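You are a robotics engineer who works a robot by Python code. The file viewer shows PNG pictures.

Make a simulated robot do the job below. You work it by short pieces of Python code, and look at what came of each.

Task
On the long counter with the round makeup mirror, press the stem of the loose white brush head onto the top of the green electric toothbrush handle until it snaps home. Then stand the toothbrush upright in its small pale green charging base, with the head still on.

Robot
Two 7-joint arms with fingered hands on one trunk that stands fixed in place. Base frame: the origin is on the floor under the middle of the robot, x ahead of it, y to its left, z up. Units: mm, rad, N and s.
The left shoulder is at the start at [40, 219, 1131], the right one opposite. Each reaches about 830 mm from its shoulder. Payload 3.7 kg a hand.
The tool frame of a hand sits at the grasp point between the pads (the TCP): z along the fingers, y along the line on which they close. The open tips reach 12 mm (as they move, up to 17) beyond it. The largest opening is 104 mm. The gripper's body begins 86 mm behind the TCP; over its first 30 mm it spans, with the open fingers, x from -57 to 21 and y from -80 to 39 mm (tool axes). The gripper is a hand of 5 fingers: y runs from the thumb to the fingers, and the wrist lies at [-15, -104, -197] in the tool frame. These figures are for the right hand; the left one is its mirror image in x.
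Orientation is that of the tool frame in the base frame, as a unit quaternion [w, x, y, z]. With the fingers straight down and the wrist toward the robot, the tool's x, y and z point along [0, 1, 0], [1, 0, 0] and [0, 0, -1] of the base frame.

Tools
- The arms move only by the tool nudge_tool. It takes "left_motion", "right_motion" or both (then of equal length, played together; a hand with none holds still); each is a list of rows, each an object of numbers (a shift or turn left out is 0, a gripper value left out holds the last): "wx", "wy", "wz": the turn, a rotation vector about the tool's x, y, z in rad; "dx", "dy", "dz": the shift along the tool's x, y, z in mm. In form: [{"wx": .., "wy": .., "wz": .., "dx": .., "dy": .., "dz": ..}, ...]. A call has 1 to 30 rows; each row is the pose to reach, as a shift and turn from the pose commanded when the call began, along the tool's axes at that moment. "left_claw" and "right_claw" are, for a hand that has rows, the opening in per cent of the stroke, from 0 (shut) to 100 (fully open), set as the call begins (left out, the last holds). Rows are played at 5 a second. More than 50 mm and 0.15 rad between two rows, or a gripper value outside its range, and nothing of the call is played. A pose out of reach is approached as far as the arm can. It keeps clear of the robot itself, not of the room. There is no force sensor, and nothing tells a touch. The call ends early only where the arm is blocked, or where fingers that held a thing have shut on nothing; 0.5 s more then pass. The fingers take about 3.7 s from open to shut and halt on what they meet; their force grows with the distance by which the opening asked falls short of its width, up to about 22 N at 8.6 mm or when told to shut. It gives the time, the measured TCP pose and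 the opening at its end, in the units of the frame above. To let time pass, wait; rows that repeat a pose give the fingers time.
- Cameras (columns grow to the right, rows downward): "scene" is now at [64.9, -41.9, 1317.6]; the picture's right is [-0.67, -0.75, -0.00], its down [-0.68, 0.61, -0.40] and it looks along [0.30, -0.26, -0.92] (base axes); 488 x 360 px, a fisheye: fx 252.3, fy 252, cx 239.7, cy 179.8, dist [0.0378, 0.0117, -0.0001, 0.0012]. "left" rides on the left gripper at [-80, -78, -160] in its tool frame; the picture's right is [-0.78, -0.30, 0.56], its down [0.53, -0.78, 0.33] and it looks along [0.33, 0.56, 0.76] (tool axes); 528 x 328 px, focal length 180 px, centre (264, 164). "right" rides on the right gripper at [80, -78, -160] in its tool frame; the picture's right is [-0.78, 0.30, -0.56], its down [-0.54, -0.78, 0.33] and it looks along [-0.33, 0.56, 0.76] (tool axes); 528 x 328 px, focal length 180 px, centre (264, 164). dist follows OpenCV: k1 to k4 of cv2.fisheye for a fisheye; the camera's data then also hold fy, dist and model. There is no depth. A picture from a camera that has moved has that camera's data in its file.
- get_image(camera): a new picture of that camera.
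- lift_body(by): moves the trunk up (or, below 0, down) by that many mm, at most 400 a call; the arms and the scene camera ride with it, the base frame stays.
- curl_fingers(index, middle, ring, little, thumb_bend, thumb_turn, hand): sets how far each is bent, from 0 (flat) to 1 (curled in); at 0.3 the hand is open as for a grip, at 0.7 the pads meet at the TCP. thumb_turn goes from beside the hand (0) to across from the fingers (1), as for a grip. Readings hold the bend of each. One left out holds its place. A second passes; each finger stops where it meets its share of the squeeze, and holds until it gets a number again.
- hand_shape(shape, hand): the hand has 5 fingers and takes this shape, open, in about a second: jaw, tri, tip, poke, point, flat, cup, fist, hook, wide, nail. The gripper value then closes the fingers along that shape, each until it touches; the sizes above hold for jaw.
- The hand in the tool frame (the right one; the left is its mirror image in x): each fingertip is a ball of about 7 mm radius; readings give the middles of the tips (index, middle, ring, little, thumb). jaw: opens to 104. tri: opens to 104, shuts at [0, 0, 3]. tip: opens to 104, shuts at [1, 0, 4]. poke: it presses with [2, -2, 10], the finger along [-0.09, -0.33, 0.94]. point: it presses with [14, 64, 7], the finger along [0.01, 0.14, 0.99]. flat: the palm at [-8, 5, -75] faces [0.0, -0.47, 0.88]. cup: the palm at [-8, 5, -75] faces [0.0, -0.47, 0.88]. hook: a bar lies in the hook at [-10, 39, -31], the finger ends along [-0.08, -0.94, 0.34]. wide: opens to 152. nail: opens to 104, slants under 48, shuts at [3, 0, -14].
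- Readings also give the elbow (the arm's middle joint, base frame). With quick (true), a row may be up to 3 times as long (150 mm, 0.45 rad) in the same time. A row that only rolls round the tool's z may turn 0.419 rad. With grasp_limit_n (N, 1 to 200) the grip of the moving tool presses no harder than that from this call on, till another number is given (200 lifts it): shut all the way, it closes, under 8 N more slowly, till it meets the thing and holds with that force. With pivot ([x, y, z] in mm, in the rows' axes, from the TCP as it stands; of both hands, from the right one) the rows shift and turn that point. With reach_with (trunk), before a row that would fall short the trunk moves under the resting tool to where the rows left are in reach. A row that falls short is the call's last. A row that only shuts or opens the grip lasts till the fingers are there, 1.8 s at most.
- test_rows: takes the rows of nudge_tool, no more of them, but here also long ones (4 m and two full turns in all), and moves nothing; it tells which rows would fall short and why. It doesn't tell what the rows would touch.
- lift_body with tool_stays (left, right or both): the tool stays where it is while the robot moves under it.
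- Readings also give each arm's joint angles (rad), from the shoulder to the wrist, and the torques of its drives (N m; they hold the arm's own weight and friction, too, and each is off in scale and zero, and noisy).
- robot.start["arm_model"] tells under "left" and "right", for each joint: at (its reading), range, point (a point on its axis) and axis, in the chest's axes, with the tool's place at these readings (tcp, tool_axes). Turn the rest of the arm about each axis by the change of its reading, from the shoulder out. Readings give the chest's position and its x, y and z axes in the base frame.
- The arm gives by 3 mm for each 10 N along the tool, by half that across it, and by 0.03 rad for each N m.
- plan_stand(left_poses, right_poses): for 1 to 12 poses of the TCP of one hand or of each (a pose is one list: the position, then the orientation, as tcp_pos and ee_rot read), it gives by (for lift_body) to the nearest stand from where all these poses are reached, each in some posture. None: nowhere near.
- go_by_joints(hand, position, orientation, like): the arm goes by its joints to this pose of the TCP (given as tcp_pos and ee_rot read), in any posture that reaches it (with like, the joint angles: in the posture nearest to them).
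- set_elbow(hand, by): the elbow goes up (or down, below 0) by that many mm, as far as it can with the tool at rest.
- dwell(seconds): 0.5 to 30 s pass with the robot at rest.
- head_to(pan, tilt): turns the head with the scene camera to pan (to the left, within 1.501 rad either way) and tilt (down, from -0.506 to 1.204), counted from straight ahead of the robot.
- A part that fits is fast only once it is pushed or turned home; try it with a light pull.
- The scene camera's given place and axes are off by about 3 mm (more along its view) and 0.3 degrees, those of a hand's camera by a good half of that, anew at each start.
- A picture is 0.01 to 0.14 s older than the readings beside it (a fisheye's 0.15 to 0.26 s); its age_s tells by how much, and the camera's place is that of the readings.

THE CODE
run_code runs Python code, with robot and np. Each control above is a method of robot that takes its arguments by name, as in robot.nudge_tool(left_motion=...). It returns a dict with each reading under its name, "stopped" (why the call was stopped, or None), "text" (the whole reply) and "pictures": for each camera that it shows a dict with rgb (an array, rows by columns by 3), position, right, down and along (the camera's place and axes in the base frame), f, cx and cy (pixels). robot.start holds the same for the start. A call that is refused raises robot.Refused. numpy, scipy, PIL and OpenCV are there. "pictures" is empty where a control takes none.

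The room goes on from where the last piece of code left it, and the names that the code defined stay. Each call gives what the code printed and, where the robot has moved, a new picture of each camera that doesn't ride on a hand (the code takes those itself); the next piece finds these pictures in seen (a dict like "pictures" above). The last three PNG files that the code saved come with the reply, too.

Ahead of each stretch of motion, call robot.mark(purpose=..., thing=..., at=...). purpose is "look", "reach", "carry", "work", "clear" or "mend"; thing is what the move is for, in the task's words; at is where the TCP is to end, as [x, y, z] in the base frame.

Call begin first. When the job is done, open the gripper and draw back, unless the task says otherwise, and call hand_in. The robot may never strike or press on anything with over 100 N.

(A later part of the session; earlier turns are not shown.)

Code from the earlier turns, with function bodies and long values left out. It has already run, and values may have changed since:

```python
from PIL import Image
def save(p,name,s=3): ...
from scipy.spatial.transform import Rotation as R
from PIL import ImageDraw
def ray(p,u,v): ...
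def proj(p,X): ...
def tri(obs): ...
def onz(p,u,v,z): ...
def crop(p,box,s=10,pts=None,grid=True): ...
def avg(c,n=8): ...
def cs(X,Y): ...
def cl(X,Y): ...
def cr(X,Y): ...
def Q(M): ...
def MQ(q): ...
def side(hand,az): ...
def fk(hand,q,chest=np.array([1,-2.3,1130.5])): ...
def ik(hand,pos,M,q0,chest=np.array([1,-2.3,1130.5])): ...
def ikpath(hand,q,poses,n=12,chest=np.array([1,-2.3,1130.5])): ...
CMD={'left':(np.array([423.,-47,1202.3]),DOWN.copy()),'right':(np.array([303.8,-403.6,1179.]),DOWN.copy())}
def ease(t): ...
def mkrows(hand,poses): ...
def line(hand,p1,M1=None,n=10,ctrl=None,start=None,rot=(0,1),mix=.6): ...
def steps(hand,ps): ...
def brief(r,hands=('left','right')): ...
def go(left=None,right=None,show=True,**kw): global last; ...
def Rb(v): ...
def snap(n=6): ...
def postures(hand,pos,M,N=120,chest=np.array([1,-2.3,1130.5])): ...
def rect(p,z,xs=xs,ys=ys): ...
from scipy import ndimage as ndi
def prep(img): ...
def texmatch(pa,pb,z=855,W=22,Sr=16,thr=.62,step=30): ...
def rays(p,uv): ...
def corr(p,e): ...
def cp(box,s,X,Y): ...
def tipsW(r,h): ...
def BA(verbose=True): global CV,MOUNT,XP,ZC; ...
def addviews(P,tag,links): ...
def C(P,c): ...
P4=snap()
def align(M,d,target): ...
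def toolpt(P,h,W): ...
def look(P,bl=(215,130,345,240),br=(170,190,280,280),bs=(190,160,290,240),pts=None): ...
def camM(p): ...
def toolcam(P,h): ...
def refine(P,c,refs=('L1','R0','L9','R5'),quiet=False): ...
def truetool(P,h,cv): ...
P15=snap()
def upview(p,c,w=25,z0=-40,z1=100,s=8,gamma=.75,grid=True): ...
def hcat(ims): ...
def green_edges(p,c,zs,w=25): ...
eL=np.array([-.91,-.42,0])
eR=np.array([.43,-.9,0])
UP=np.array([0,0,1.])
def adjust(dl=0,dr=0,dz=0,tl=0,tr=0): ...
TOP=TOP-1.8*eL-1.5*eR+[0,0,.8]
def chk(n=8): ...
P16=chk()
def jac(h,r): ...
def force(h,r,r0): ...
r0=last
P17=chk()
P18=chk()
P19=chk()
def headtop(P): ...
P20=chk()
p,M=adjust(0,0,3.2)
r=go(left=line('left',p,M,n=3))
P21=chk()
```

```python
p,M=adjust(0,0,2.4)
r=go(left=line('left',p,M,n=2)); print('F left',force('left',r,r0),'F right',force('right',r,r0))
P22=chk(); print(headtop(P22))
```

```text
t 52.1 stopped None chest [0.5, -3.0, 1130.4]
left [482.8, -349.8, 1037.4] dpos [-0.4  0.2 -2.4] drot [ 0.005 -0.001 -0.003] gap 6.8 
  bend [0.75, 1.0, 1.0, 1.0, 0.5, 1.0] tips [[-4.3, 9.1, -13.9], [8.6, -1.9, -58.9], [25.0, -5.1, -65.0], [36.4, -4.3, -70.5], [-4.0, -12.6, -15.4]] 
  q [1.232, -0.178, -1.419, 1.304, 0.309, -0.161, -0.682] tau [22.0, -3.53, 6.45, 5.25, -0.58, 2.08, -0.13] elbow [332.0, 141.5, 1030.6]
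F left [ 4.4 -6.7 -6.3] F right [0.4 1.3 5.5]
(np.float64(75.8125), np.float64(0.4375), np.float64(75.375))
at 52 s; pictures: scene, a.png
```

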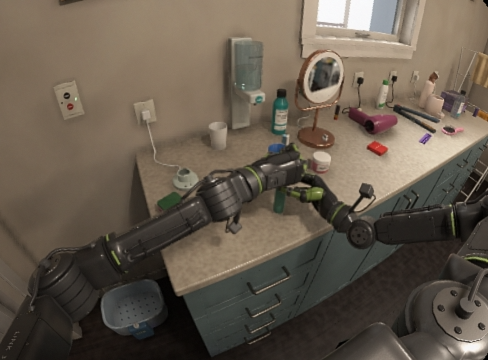

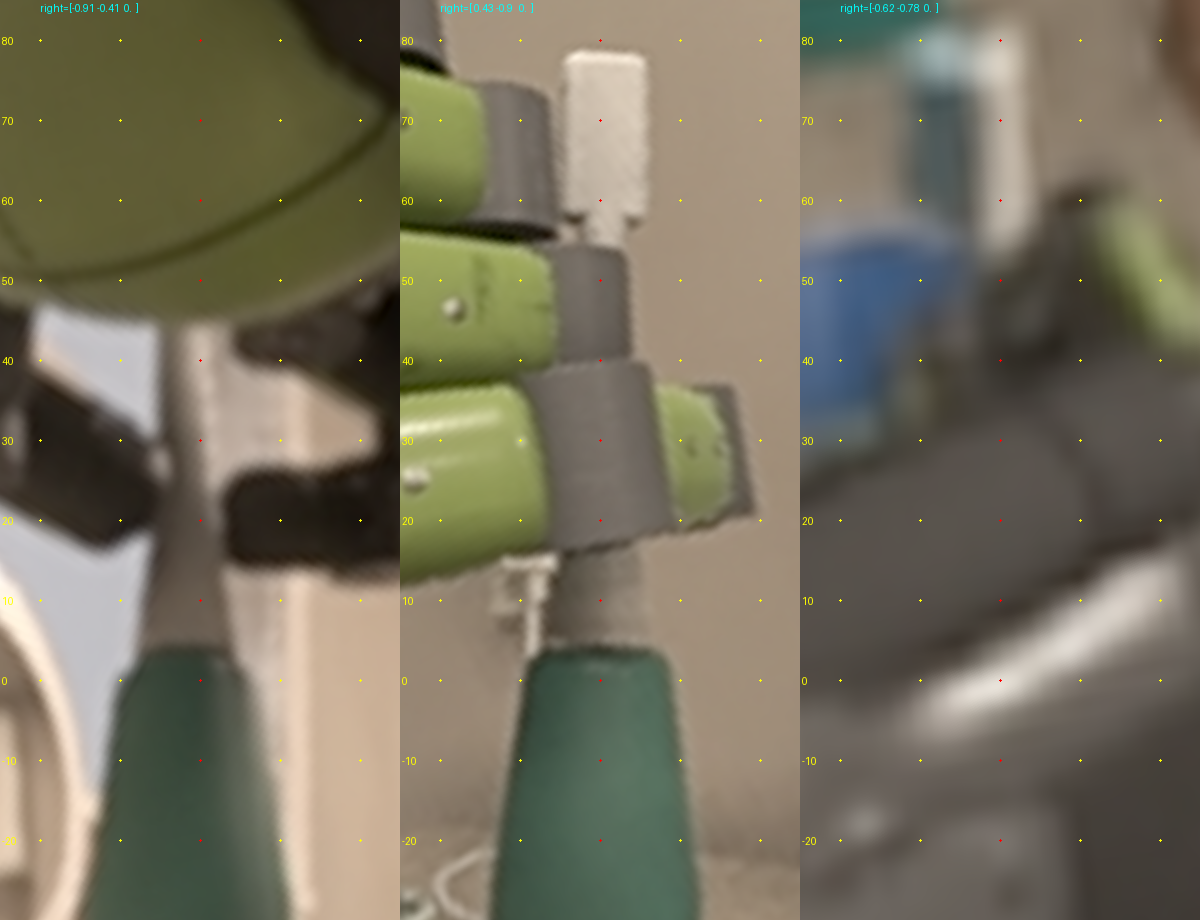

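```python
robot.mark(purpose="clear",thing="white brush head",at=[600,-20,1050])
p,M=adjust(0,0,-5)
r=go(left=[(p,M)]*4+line('left',p-M[:,2]*28,M,n=3,start=(p,M),mix=.3),left_claw=32); brief(r,['right'])
P23=snap(8)
cvL=refine(P23,'left'); cvR=refine(P23,'right')
hcat([upview(c,TOP,z0=-160,z1=85,s=5,w=30) for c in (cvL,cvR,C(P23,'scene'))]).save('a.png')
for c in (cvL,cvR): print(green_edges(c,TOP,[-5,-10,-20,-30,-40,-65,-80,-100,-120,-135]).tolist())
x2=np.arange(730,660,-.2); y2=np.arange(-116,-186,-.2)
ims=[Image.fromarray(rect(c,899,x2,y2)) for c in (CV['L0'],CV['R0'],CV['L5'],CV['S0'],cvR)]
for im in ims:
    d=ImageDraw.Draw(im); X=(-116-XP['basehole'][1])*5;Y=(730-XP['basehole'][0])*5
    for t in np.arange(0,6.28,.3): d.ellipse([X+80*np.cos(t)-1,Y+80*np.sin(t)-1,X+80*np.cos(t)+1,Y+80*np.sin(t)+1],fill='red')
hcat(ims).save('b.png'); print(XP['basehole'])
```

```text
t 54.0 stopped None chest [0.4, -2.8, 1130.4]
left [460.9, -332.9, 1034.7] dpos [-0.2 -0.1 -0.3] drot [ 0.005 -0.001 -0.003] gap 33.7 
  bend [0.68, 0.93, 0.95, 0.96, 0.49, 1.0] tips [[-2.2, 24.1, -14.5], [9.2, -4.3, -47.5], [24.5, -7.2, -56.0], [37.1, -8.4, -62.3], [-1.7, -25.0, -15.4]] 
  q [1.169, -0.119, -1.391, 1.454, 0.264, -0.246, -0.693] tau [17.63, -3.12, 4.49, 2.88, -0.18, 1.07, 0.05] elbow [328.6, 159.8, 1013.8]
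t 54.0 stopped None chest [0.4, -2.8, 1130.4]
right [470.6, -344.8, 951.9] dpos [ 0.6  0.2 -0.1] drot [ 0.004 -0.    -0.006] gap 20.0 
  bend [0.63, 0.63, 1.0, 1.0, 0.6, 1.0] tips [[8.0, 16.1, 3.5], [-9.7, 17.3, 3.9], [-24.8, -4.4, -65.2], [-35.8, -5.5, -69.8], [-0.3, -19.6, 2.6]] 
  q [1.33, 1.567, -2.039, 2.025, 1.775, 0.698, 1.134] tau [5.27, 2.87, 6.3, 1.66, -0.28, 1.04, 0.04] elbow [54.8, -535.2, 1121.3]
left 12 matches; shift [-1.342 -0.15   1.23 ] res 0.13414075343125376 sd [0.573 0.474 0.496]
right 61 matches; shift [ 0.041  0.861 -0.922] res 0.04846575950480769 sd [0.292 0.223 0.136]
[[-5.0, 0.25, 16.1], [-10.0, 0.19, 18.2], [-20.0, 0.19, 21.2], [-30.0, 0.38, 24.6], [-40.0, 0.5, 25.9], [-65.0, -5.38, 15.6], [-80.0, 0.31, 27.5], [-100.0, 0.0, 28.4], [-120.0, -0.19, 29.0], [-135.0, -0.5, 28.9]]
[[-5.0, 1.06, 19.2], [-10.0, 0.94, 20.8], [-20.0, 0.5, 23.6], [-30.0, 0.44, 26.5], [-40.0, 0.25, 27.1], [-65.0, 2.19, 23.0]]
[ 695.183 -150.945  898.595]
at 54 s; pictures: scene, a.png, b.png
```

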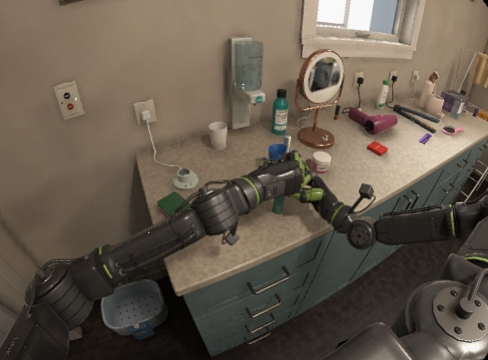

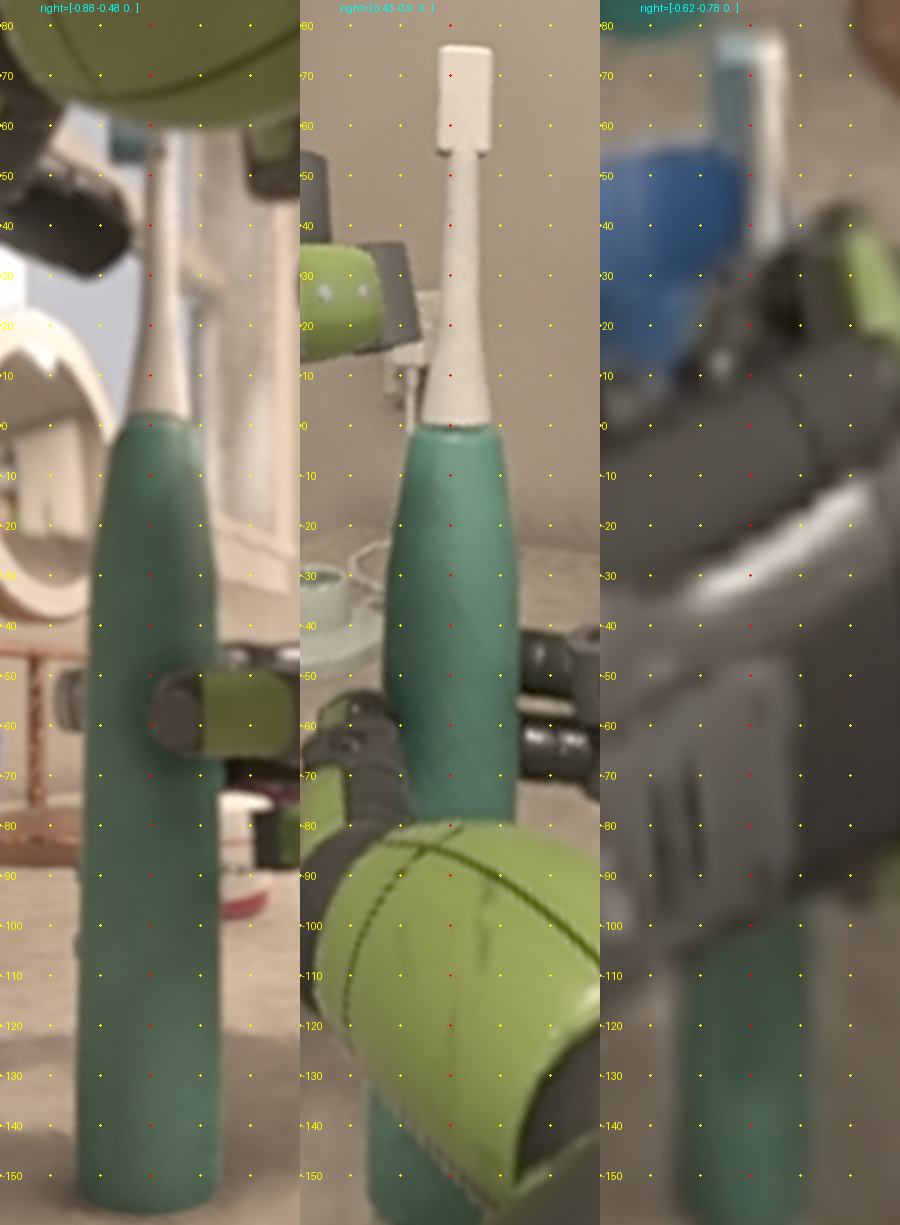

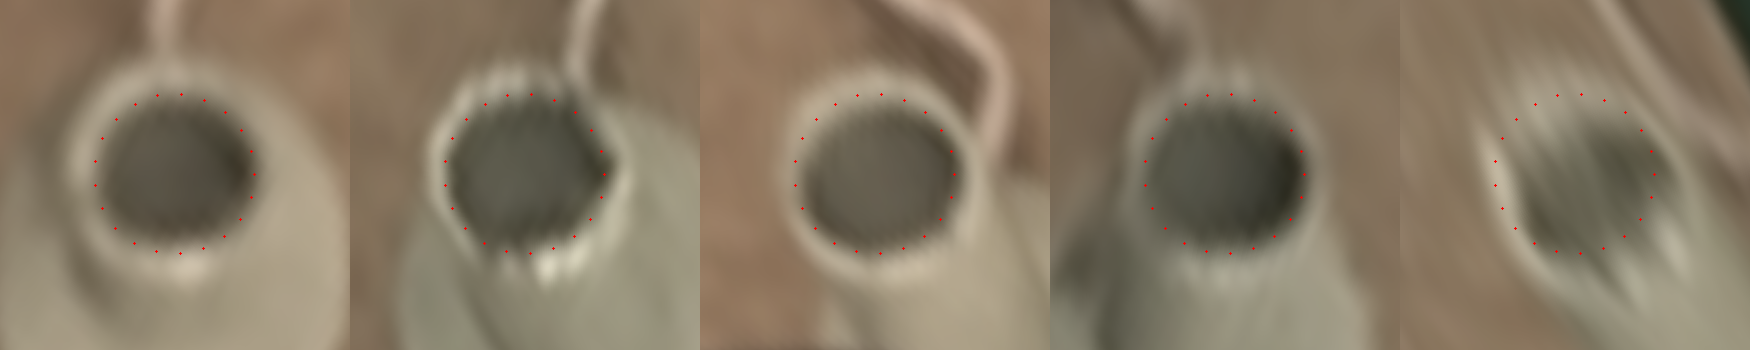

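```python
SOCK=np.array([695.0,-151.4,898.7])
pR,MRc=CMD['right']
bot=TOP-.4*eL-2.4*eR; bot[2]=ZC
BOTt=MRc.T@(bot-pR); AXt=MRc.T@(UP+np.radians(.3)*eL+np.radians(1.3)*eR); print(BOTt,AXt)
MB=align(side('right',56),AXt,UP)
hb=SOCK+[0,0,14]-MB@BOTt
pL,MLc=CMD['left']
N=26
pl=line('left',[600,-10,1050],MLc,n=18,ctrl=[pL-MLc[:,2]*60,[480,-120,1050]]); pl+=[pl[-1]]*(N-18)
pr=[CMD['right']]*7+line('right',hb,MB,n=N-7,ctrl=[pR+[0,0,75],hb+[-30,-25,35]])
print(steps('left',pl),steps('right',pr),[round(np.linalg.norm((a[0]-b[0])[:2])) for a,b in zip(pl,pr)])
end=hb-[0,0,42]
print(robot.test_rows(left_motion=mkrows('left',pl+pl[-1:]*2),right_motion=mkrows('right',pr+[(end,MB),(end-MB[:,2]*120+[0,0,40],MB)]))['text'])
```

```text
[-91.135  -2.612   5.713] [ 1.     0.003 -0.014]
(np.float64(31.393838355691585), 0.0) (np.float64(28.22120917898646), 0.0073403886016376995) [20, 27, 36, 47, 61, 78, 97, 120, 145, 169, 191, 210, 225, 235, 239, 237, 232, 223, 207, 195, 186, 181, 177, 176, 175, 174]
every row is in reach
left fingertips at the last pose, as now bent (base frame): [[573.0, -21.0, 1048.0], [564.0, 23.0, 1058.0], [560.0, 30.0, 1074.0], [556.0, 35.0, 1086.0], [603.0, 19.0, 1047.0]]
right fingertips at the last pose, as now bent (base frame): [[643.0, -262.0, 1012.0], [644.0, -263.0, 994.0], [588.0, -308.0, 980.0], [583.0, -311.0, 968.0], [613.0, -243.0, 1004.0]]
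at 54 s; pictures: scene
```

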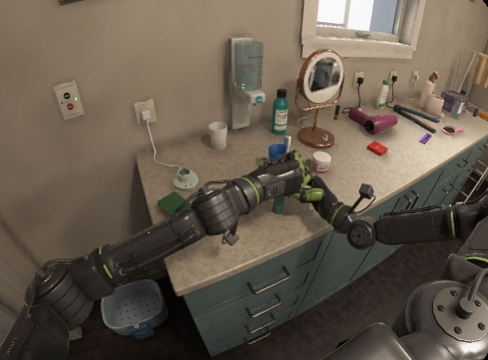

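```python
robot.mark(purpose="carry",thing="toothbrush into its charging base",at=end.round().tolist())
r=go(left=pl,right=pr)
def chk2(z1=130,s=6):
    P=snap(10); cv=[refine(P,'left',refs=('L1','R0','L0','L5')),refine(P,'right',refs=('L1','R0','L0','L5')),refine(P,'scene',refs=('S1','S0'))]
    hcat([upview(c,SOCK,w=40,z0=-45,z1=z1,s=s) for c in cv]).save('a.png'); P['cv']=cv; return P
P24=chk2(); save(P24['right'],'b.png',2); save(P24['left'],'c.png',2)
for c in P24['cv']: print(green_edges(c,SOCK,[20,30,40,60,80,125,140,155]).tolist())
```

```text
t 60.1 stopped None chest [4.0, 0.3, 1128.8]
left [599.6, -10.2, 1049.6] dpos [-0.4 -0.2 -0.4] drot [-0.001 -0.     0.001] gap 33.7 
  bend [0.68, 0.93, 0.95, 0.96, 0.49, 1.0] tips [[-2.2, 24.1, -14.5], [9.2, -4.3, -47.5], [24.5, -7.2, -56.0], [37.1, -8.4, -62.3], [-1.7, -25.0, -15.4]] 
  q [1.497, 0.667, -1.669, 1.517, 0.25, 0.476, -0.319] tau [19.67, 0.0, 5.05, 0.04, 0.86, 0.45, 0.02] elbow [302.0, 402.8, 1109.8]
right [694.6, -157.8, 1005.1] dpos [ 0.2 -1.4  1.2] drot [ 0.005  0.002 -0.008] gap 19.3 
  bend [0.63, 0.63, 1.0, 1.0, 0.6, 1.0] tips [[8.8, 15.9, 4.9], [-8.8, 17.1, 4.7], [-24.8, -4.4, -65.2], [-35.8, -5.5, -69.8], [-0.3, -19.6, 2.6]] 
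  q [1.48, 0.775, -1.878, 1.487, 2.407, 0.541, 0.77] tau [13.8, 1.19, 8.08, 0.21, -0.43, 0.74, 0.03] elbow [278.9, -426.4, 1101.4]
left 9 matches; shift [-1.716 -0.184  1.28 ] res 0.09500442994621494 sd [1.045 0.483 0.945]
right 119 matches; shift [ 1.264  0.208 -0.951] res 0.06486927715146606 sd [0.323 0.217 0.237]
scene 158 matches; shift [-0.262  0.042 -0.034] res 0.032229861756775335 sd [0.397 0.396 0.248]
[[20.0, -0.19, 26.8], [30.0, -0.12, 27.1], [40.0, 0.25, 27.4], [60.0, 0.19, 28.0], [80.0, 0.75, 26.9], [125.0, 1.62, 23.6], [140.0, 1.5, 21.9], [155.0, 2.88, 20.4]]
[[20.0, -6.38, 8.6], [125.0, 0.62, 27.4], [140.0, 0.19, 25.0], [155.0, -0.25, 20.9]]
[[20.0, 2.88, 27.9], [30.0, 1.62, 28.1], [40.0, 2.44, 27.8], [60.0, 1.69, 26.8], [80.0, -3.56, 15.0], [125.0, 4.38, 32.4], [140.0, 2.5, 26.1], [155.0, 1.5, 20.6]]
at 60 s; pictures: scene, a.png, b.png, c.png
```

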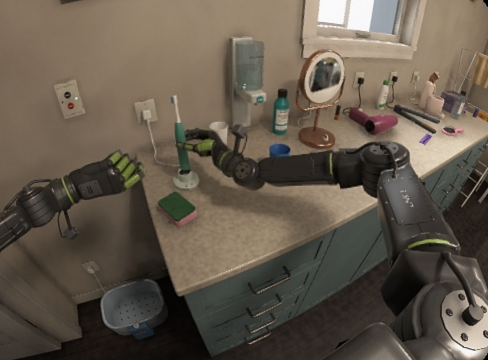

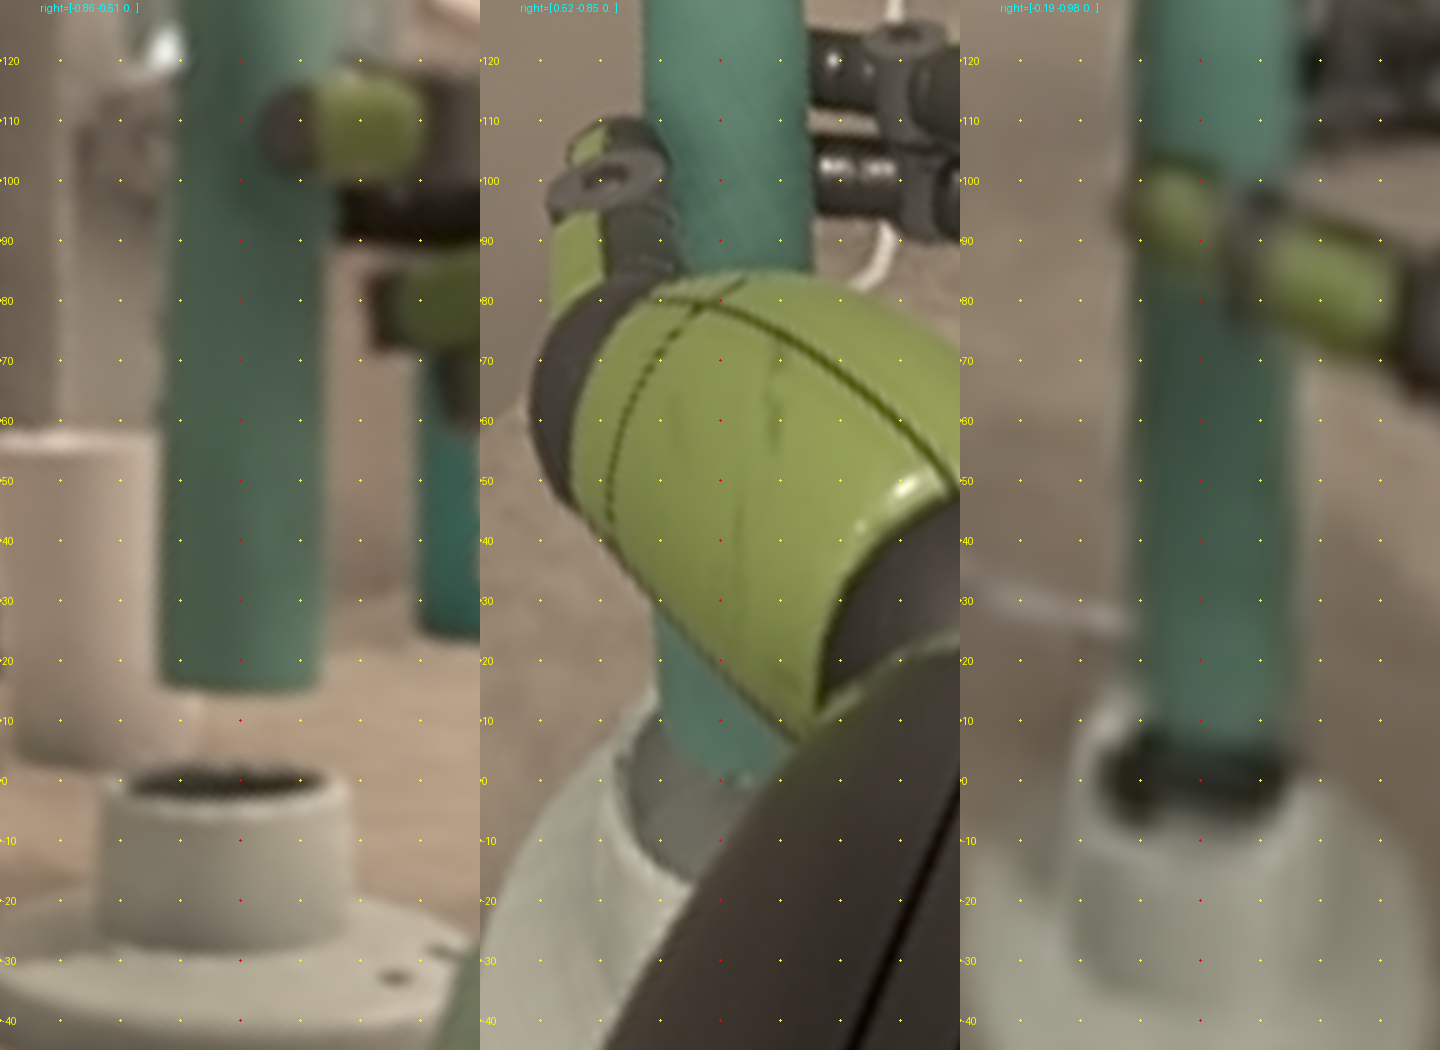

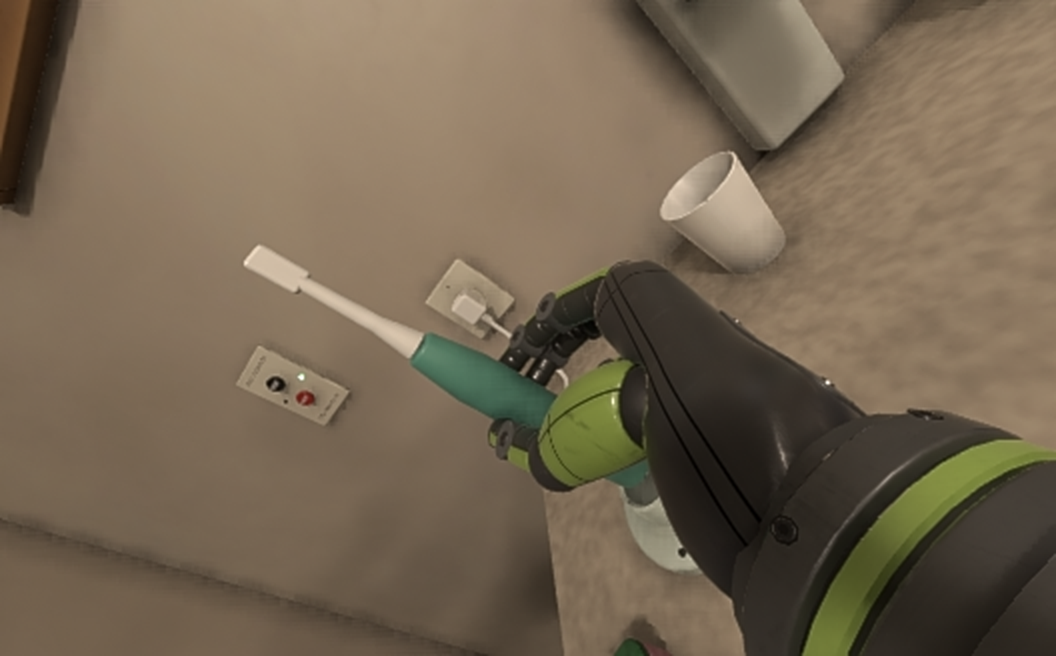

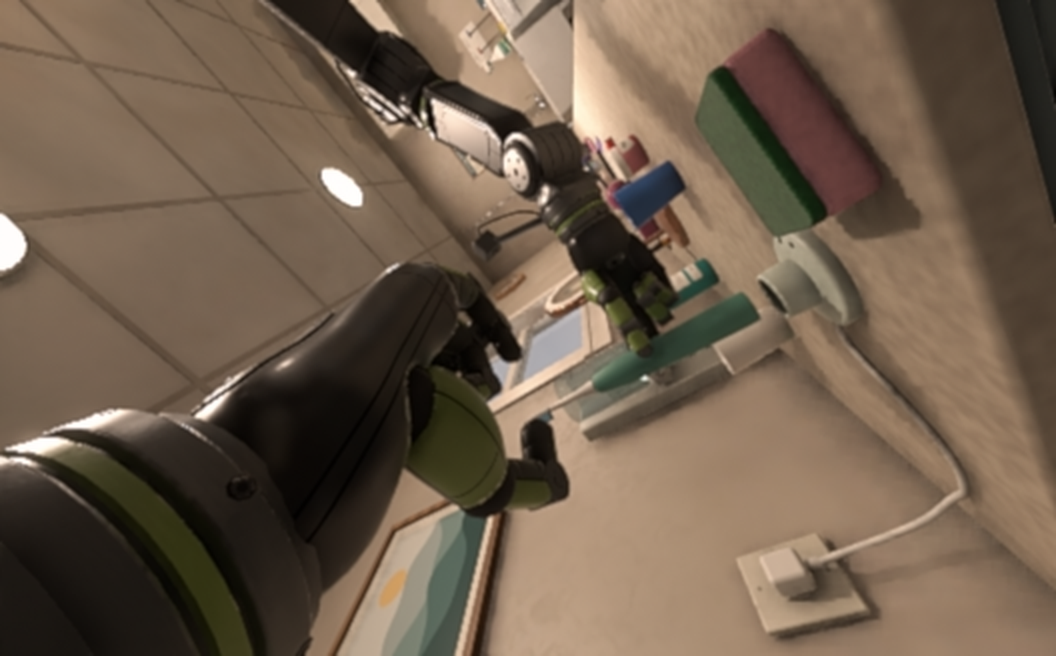

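```python
eL=np.array([-.86,-.51,0]); eR=np.array([.52,-.85,0])
def adjR(dl=0,dr=0,dz=0,tl=0,tr=0):
    p,M=CMD['right']; s=p+M@BOTt
    M2=R.from_rotvec(np.cross(UP,np.radians(tl)*eL+np.radians(tr)*eR)).as_matrix()@M
    return s+dl*eL+dr*eR+dz*UP-M2@BOTt,M2
p,M=adjR(-2.3,-3.7,-12,-.9,1.3)
r=go(right=line('right',p,M,n=5)); r0=r
P25=chk2()
for c in P25['cv']: print(green_edges(c,SOCK,[10,20,30,50,70,115,130,145]).tolist())
```

```text
t 61.4 stopped None chest [4.0, 0.3, 1128.8]
right [697.0, -154.6, 992.4] dpos [ 0.2 -1.5  0.6] drot [ 0.005 -0.005 -0.007] gap 20.1 
  bend [0.63, 0.63, 1.0, 1.0, 0.6, 1.0] tips [[7.6, 16.2, 3.9], [-8.6, 16.2, 3.6], [-24.8, -4.4, -65.2], [-35.8, -5.5, -69.8], [1.2, -20.2, 3.2]] 
  q [1.454, 0.757, -1.869, 1.463, 2.398, 0.534, 0.787] tau [13.6, 0.31, 7.84, -0.37, -0.36, 0.79, 0.01] elbow [281.9, -422.4, 1095.9]
left 16 matches; shift [-2.698 -1.09   2.686] res 0.1864856557326533 sd [0.795 0.517 0.595]
right 115 matches; shift [ 0.386  0.193 -2.19 ] res 0.060358874202762536 sd [0.311 0.215 0.252]
scene 148 matches; shift [-0.307 -0.075  0.024] res 0.0342496863272288 sd [0.405 0.396 0.255]
[[10.0, 1.44, 28.0], [20.0, 1.38, 28.4], [30.0, 0.62, 27.1], [50.0, 0.31, 27.8], [70.0, -0.44, 26.8], [115.0, -2.06, 25.2], [130.0, -1.69, 23.8], [145.0, -4.81, 13.8]]
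[[10.0, -10.75, 13.4], [20.0, -15.44, 4.0], [115.0, 1.06, 26.8], [130.0, 1.5, 24.6], [145.0, 2.0, 20.1]]
[[10.0, -0.56, 30.8], [20.0, -1.75, 29.9], [30.0, -2.31, 27.2], [50.0, -1.06, 27.0], [70.0, -4.25, 19.4], [115.0, 2.69, 32.2], [130.0, -0.31, 24.2], [145.0, 0.12, 20.9]]
at 61 s; pictures: scene, a.png
```

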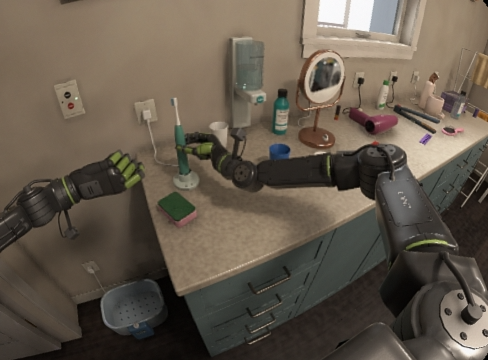

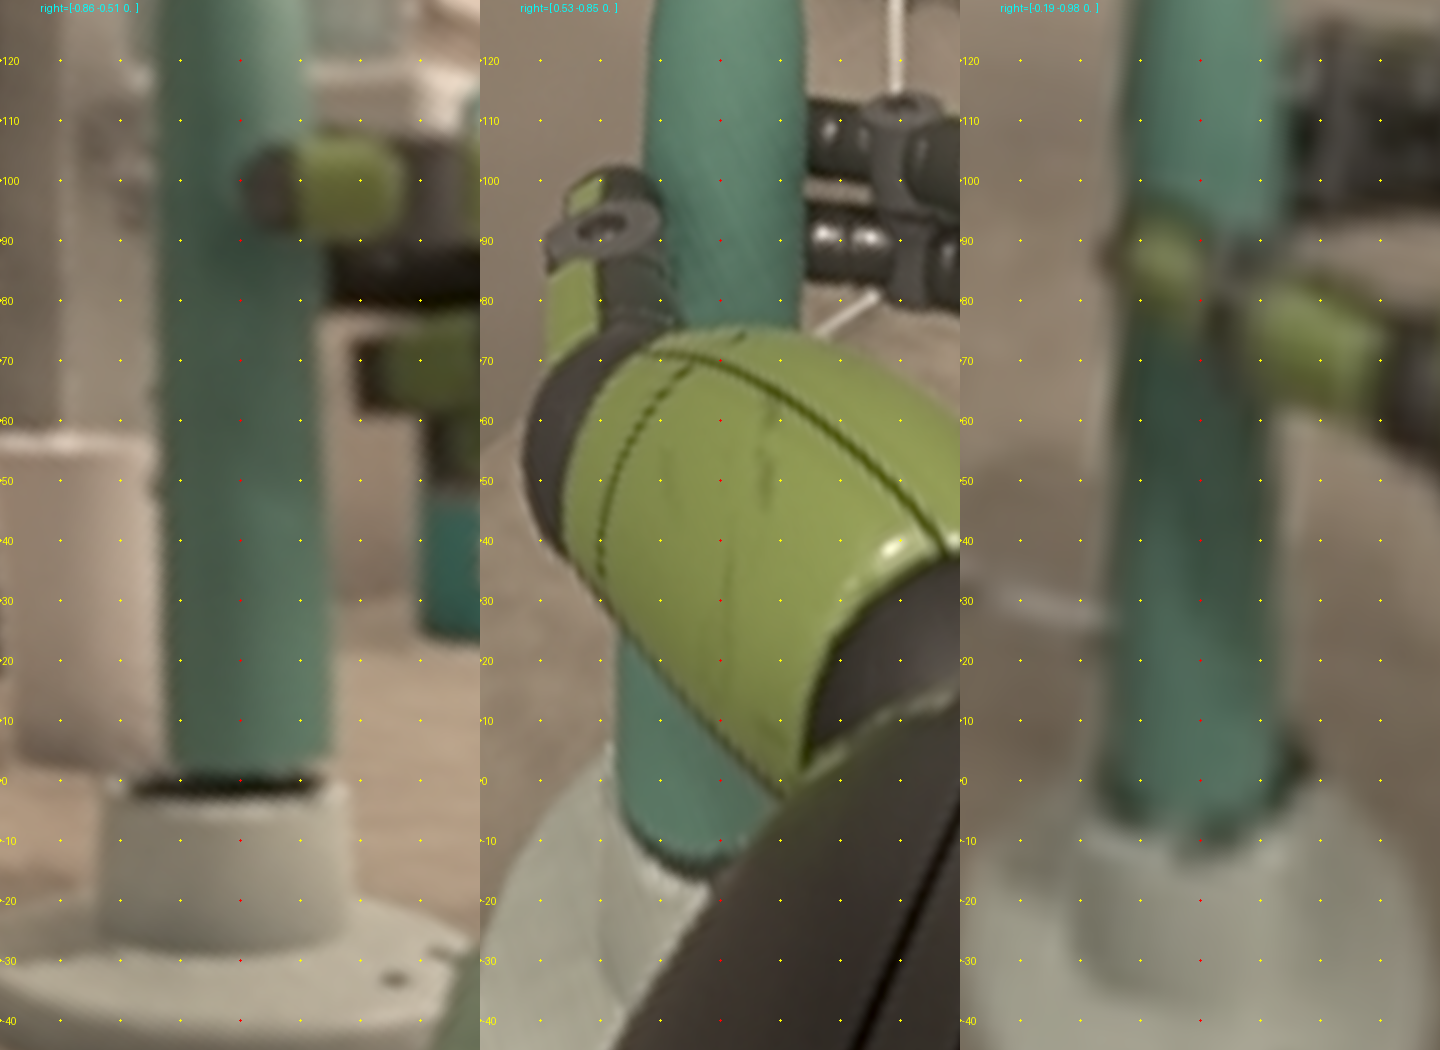

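```python
def inhand(P):
    p=dict(C(P15,'right')); p['rgb']=P['right']['rgb'] if 'right' in P and isinstance(P['right'],dict) else P['rgb']; return p
hcat([upview(inhand(P),TOP,w=22,z0=-170,z1=85,s=5) for P in (P4,P15,P23,P24,P25)]).save('a.png')
ps=[robot.get_image(camera='right') for i in range(4)]
print([q.get('time_s') for q in ps],[np.abs(q['pictures']['right']['rgb'].astype(float)-P25['right']['rgb'])[115:160,115:170].max() for q in ps])
```

```text
[None, None, None, None] [np.float64(6.0), np.float64(5.0), np.float64(15.0), np.float64(12.0)]
at 61 s; pictures: a.png
```

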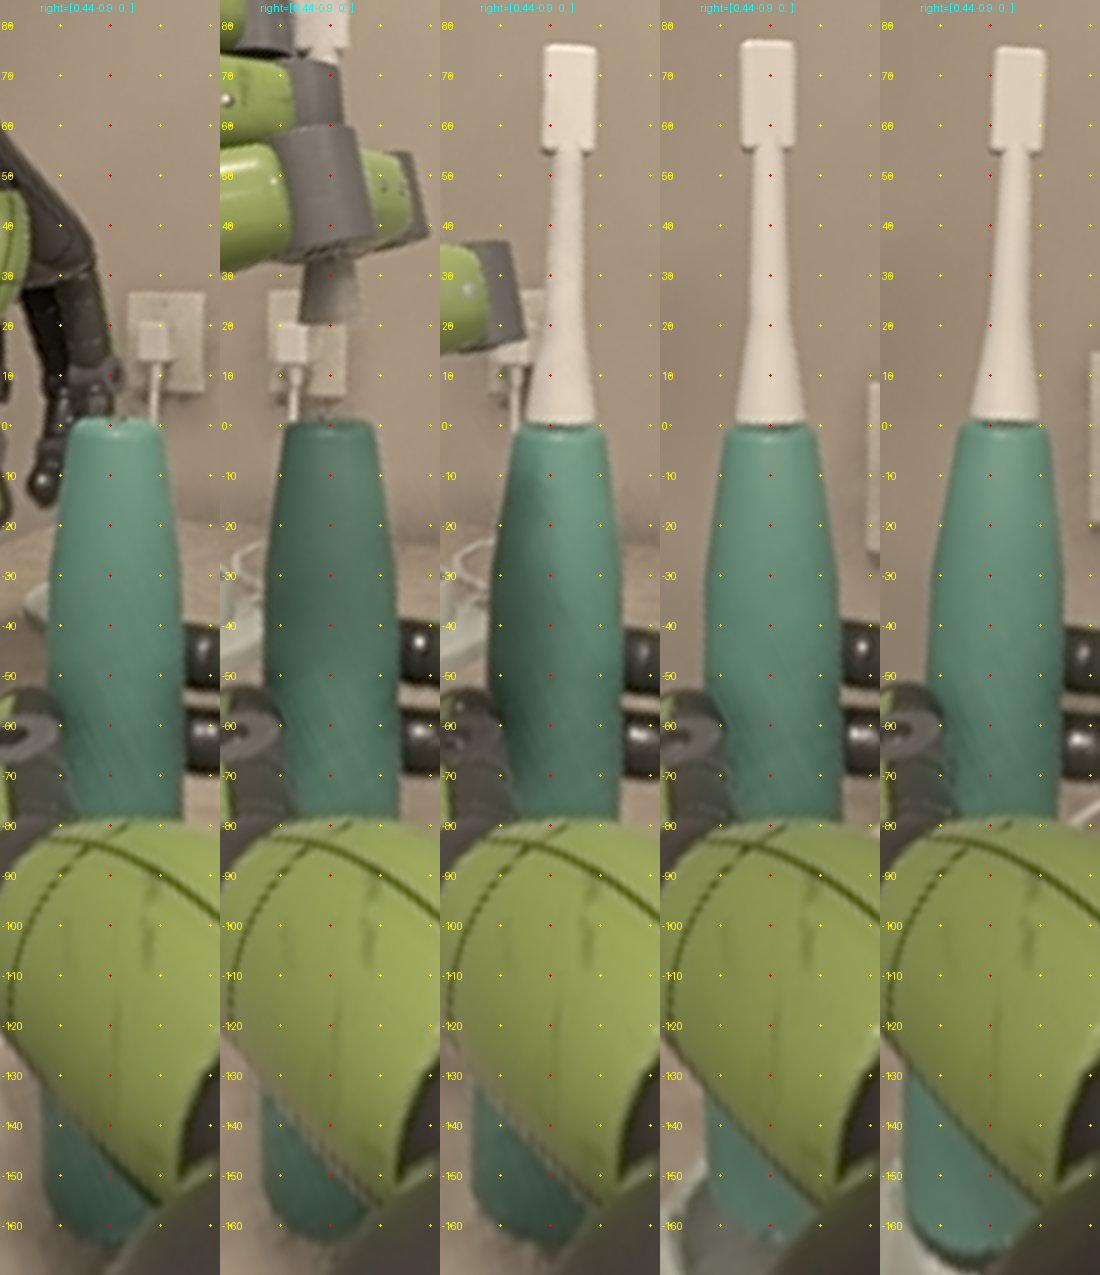

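```python
def foot(P):
    l=dict(P25['cv'][0]); l['rgb']=P['left']['rgb']
    print('L',green_edges(l,SOCK,[10,20,30,50,70,115,130])[:,1],'R inhand',green_edges(inhand(P),TOP,[-5,-15,-35,-75])[:,1])
foot(P24);foot(P25)
last=robot.dwell(seconds=.8); brief(last,['right'])
P26=chk2(); foot(P26)
```

```text
L [0.5  0.5  1.38 1.5  0.75 2.5 ] R inhand [0.12 0.12 0.31 3.12]
L [ 1.44  1.38  0.62  0.31 -0.44 -2.06 -1.69] R inhand [2.62 2.12 1.38 0.88]
t 62.2 stopped None chest [4.0, 0.3, 1128.8]
right [697.0, -154.5, 992.3] dpos [ 0.2 -1.4  0.5] drot [ 0.005 -0.005 -0.007] gap 20.1 
  bend [0.63, 0.63, 1.0, 1.0, 0.6, 1.0] tips [[7.6, 16.2, 3.9], [-8.6, 16.2, 3.6], [-24.8, -4.4, -65.2], [-35.8, -5.5, -69.8], [1.2, -20.2, 3.2]] 
  q [1.454, 0.757, -1.869, 1.463, 2.398, 0.534, 0.785] tau [13.89, 0.63, 7.57, -0.12, -0.35, 0.79, 0.02] elbow [281.9, -422.4, 1095.9]
left 16 matches; shift [-2.693 -1.124  2.798] res 0.1579714016938567 sd [0.783 0.482 0.554]
right 115 matches; shift [ 0.409  0.619 -1.631] res 0.058442567172875215 sd [0.314 0.218 0.252]
scene 151 matches; shift [-0.181  0.03  -0.09 ] res 0.031809263946925626 sd [0.397 0.387 0.254]
L [ 0.69  0.38  0.12 -0.38 -0.69 -1.94 -1.62] R inhand [1.88 1.56 1.12 1.69]
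at 62 s; pictures: scene, a.png
```

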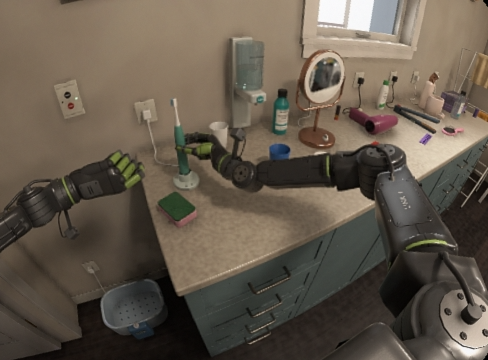

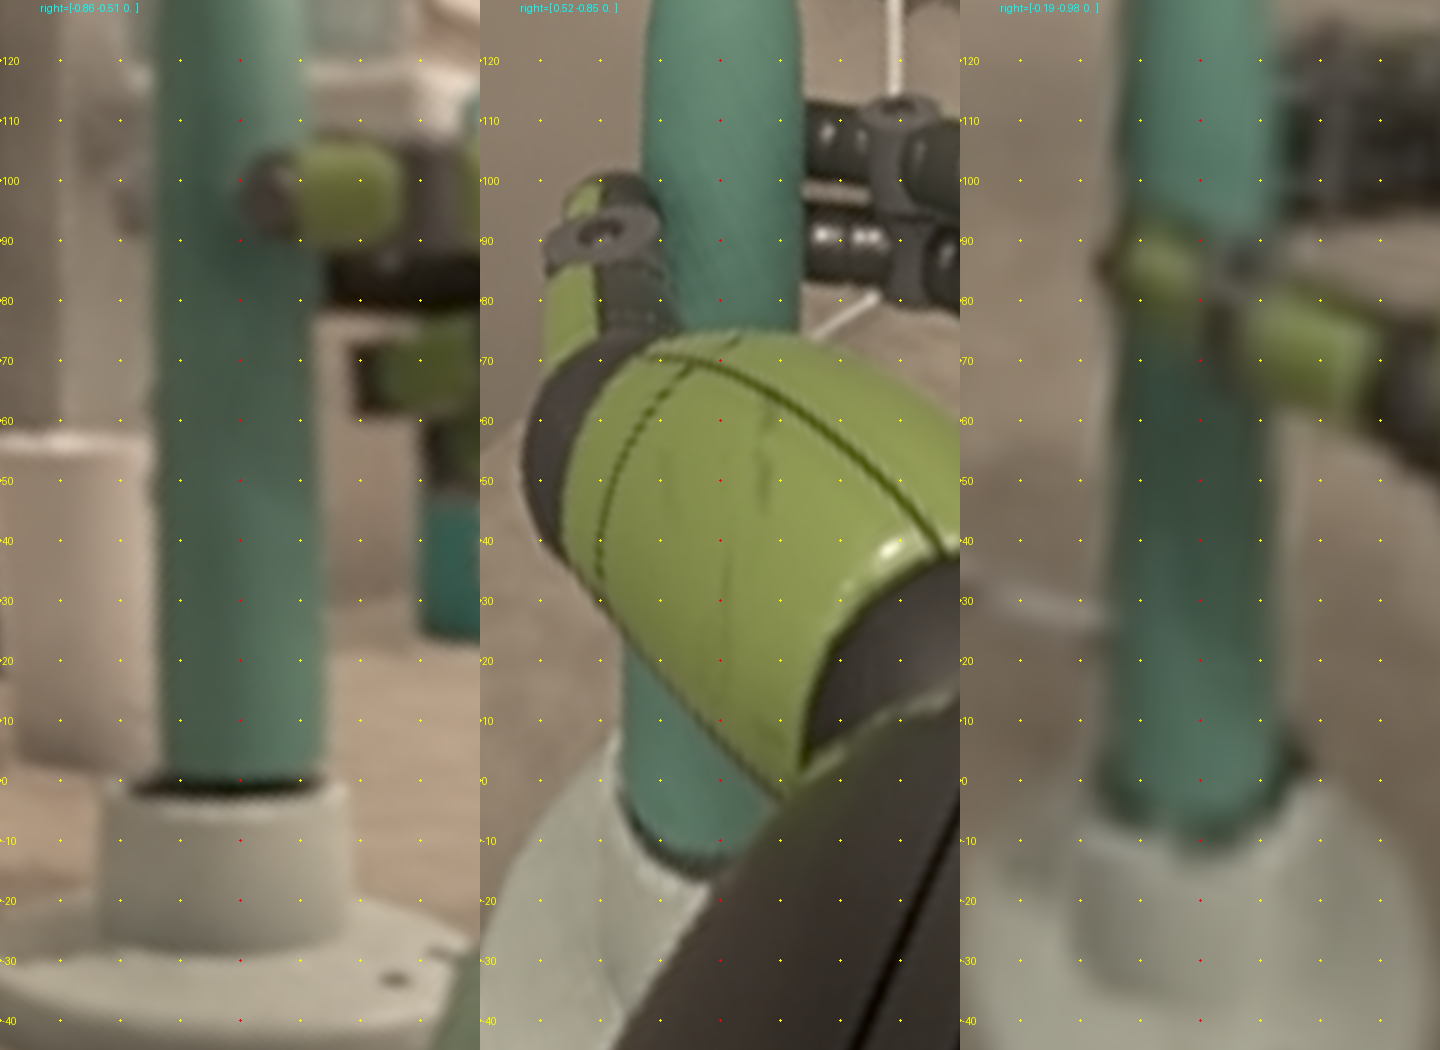

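```python
p,M=adjR(-2.6,.8,0,.7,-.5)
r=go(right=[(p,M)]+[(p-[0,0,z],M) for z in (1,3,5.5,8)]); print(force('right',r,r0))
P27=chk2(); foot(P27)
```

```text
t 63.5 stopped None chest [3.6, 0.4, 1128.8]
right [699.5, -153.5, 987.4] dpos [ 1.4 -1.2  3.5] drot [ 0.001 -0.002 -0.008] gap 20.1 
  bend [0.63, 0.63, 1.0, 1.0, 0.6, 1.0] tips [[7.6, 16.2, 3.9], [-8.6, 16.2, 3.6], [-24.8, -4.4, -65.2], [-35.8, -5.5, -69.8], [1.2, -20.2, 3.2]] 
  q [1.428, 0.745, -1.855, 1.438, 2.358, 0.539, 0.808] tau [11.93, 0.37, 6.16, 0.03, -0.35, 0.35, -0.09] elbow [281.4, -419.1, 1088.8]
[2.9 0.6 2.3]
left 19 matches; shift [-2.119 -1.219  2.985] res 0.16172343270893919 sd [0.764 0.45  0.542]
right 115 matches; shift [ 0.392  0.544 -1.356] res 0.06927929412137246 sd [0.317 0.221 0.259]
scene 137 matches; shift [-0.057 -0.398  0.457] res 0.031805579893998015 sd [0.409 0.409 0.272]
L [-1.62 -1.75 -1.94 -2.38 -2.75 -4.25 -3.81] R inhand [2.19 1.88 1.19 2.69]
at 63 s; pictures: scene, a.png
```

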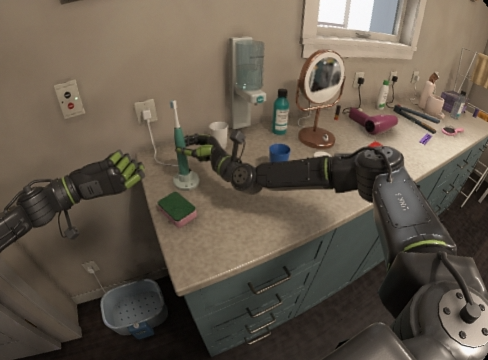

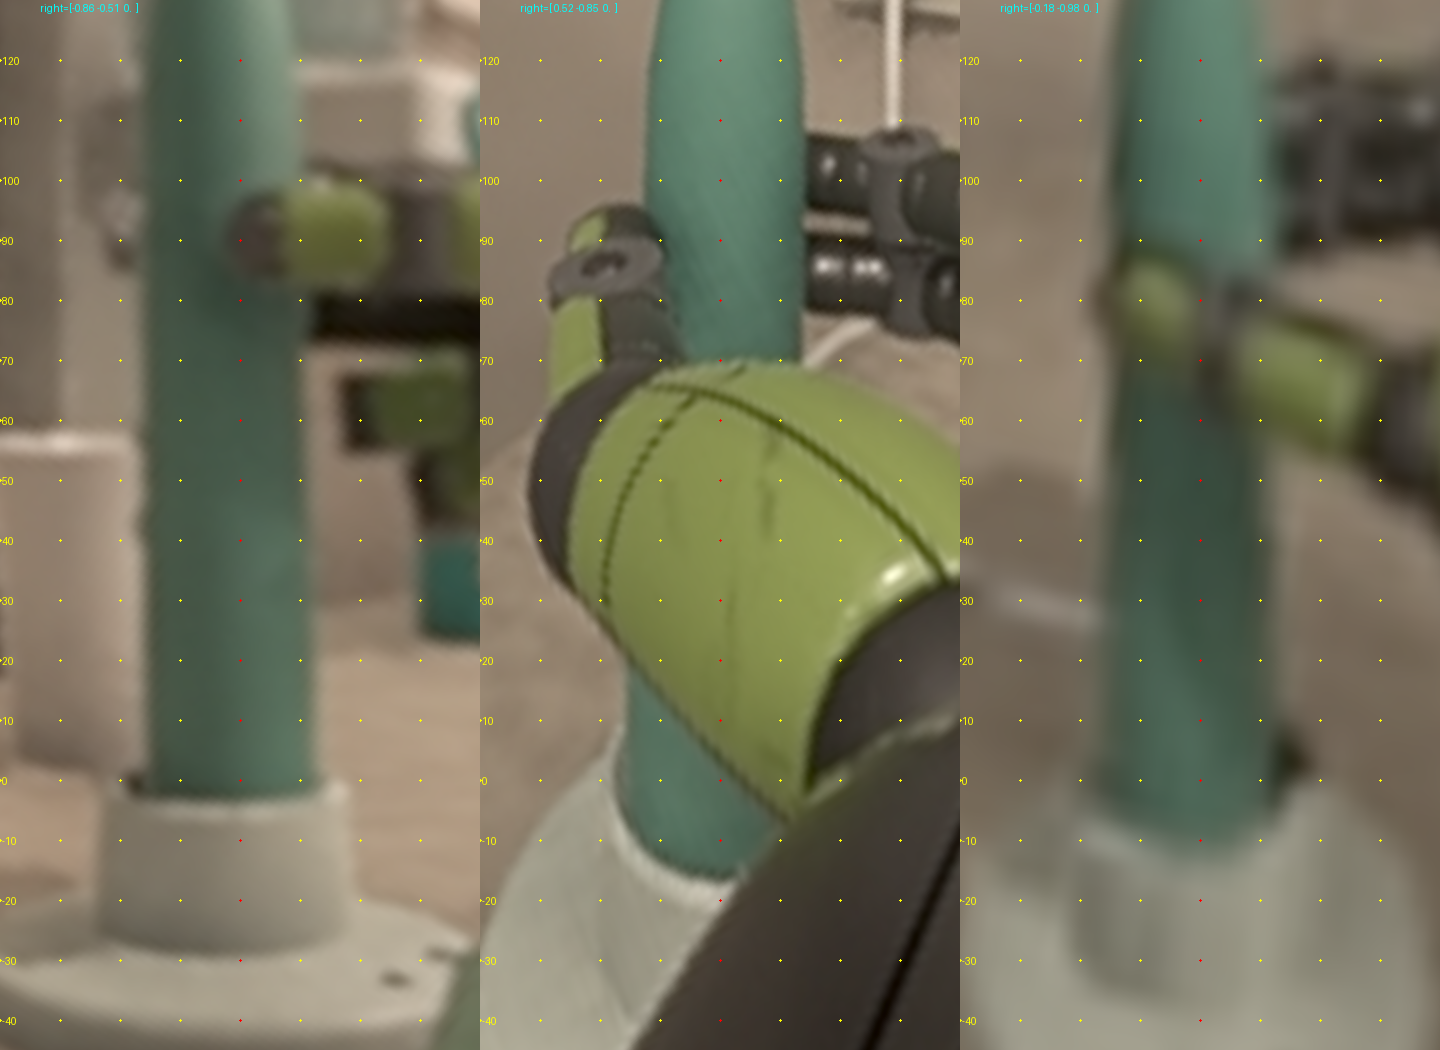

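```python
p,M=adjR(-.9,.9,0,1.,-.9)
r=go(right=[(p,M)]+[(p-[0,0,z],M) for z in (1,2.5,4)]); print(force('right',r,r0))
P28=chk2(); foot(P28)
```

```text
t 64.4 stopped None chest [2.4, -0.8, 1130.3]
right [698.1, -152.5, 986.3] dpos [ 0.9 -0.3  6.4] drot [ 0.006 -0.004 -0.008] gap 20.1 
  bend [0.63, 0.63, 1.0, 1.0, 0.6, 1.0] tips [[8.1, 15.7, 3.6], [-8.6, 16.2, 3.6], [-24.8, -4.4, -65.2], [-35.8, -5.5, -69.8], [1.7, -19.5, 2.8]] 
  q [1.403, 0.742, -1.84, 1.428, 2.307, 0.559, 0.831] tau [8.31, -0.16, 3.3, 0.21, -0.16, -0.42, -0.34] elbow [285.0, -415.9, 1087.2]
[3.8 0.9 7.3]
left 28 matches; shift [-1.011 -2.021  4.111] res 0.18389972193253357 sd [0.794 0.406 0.633]
right 119 matches; shift [ 0.045 -0.36  -1.035] res 0.06126557295883117 sd [0.284 0.206 0.244]
scene 139 matches; shift [-0.177 -0.149  0.298] res 0.034690547749576695 sd [0.399 0.391 0.272]
L [-1.75 -1.75 -1.94 -2.06 -2.5  -3.12 -2.44] R inhand [2.5  2.06 1.44 0.25]
at 64 s; pictures: scene, a.png
```

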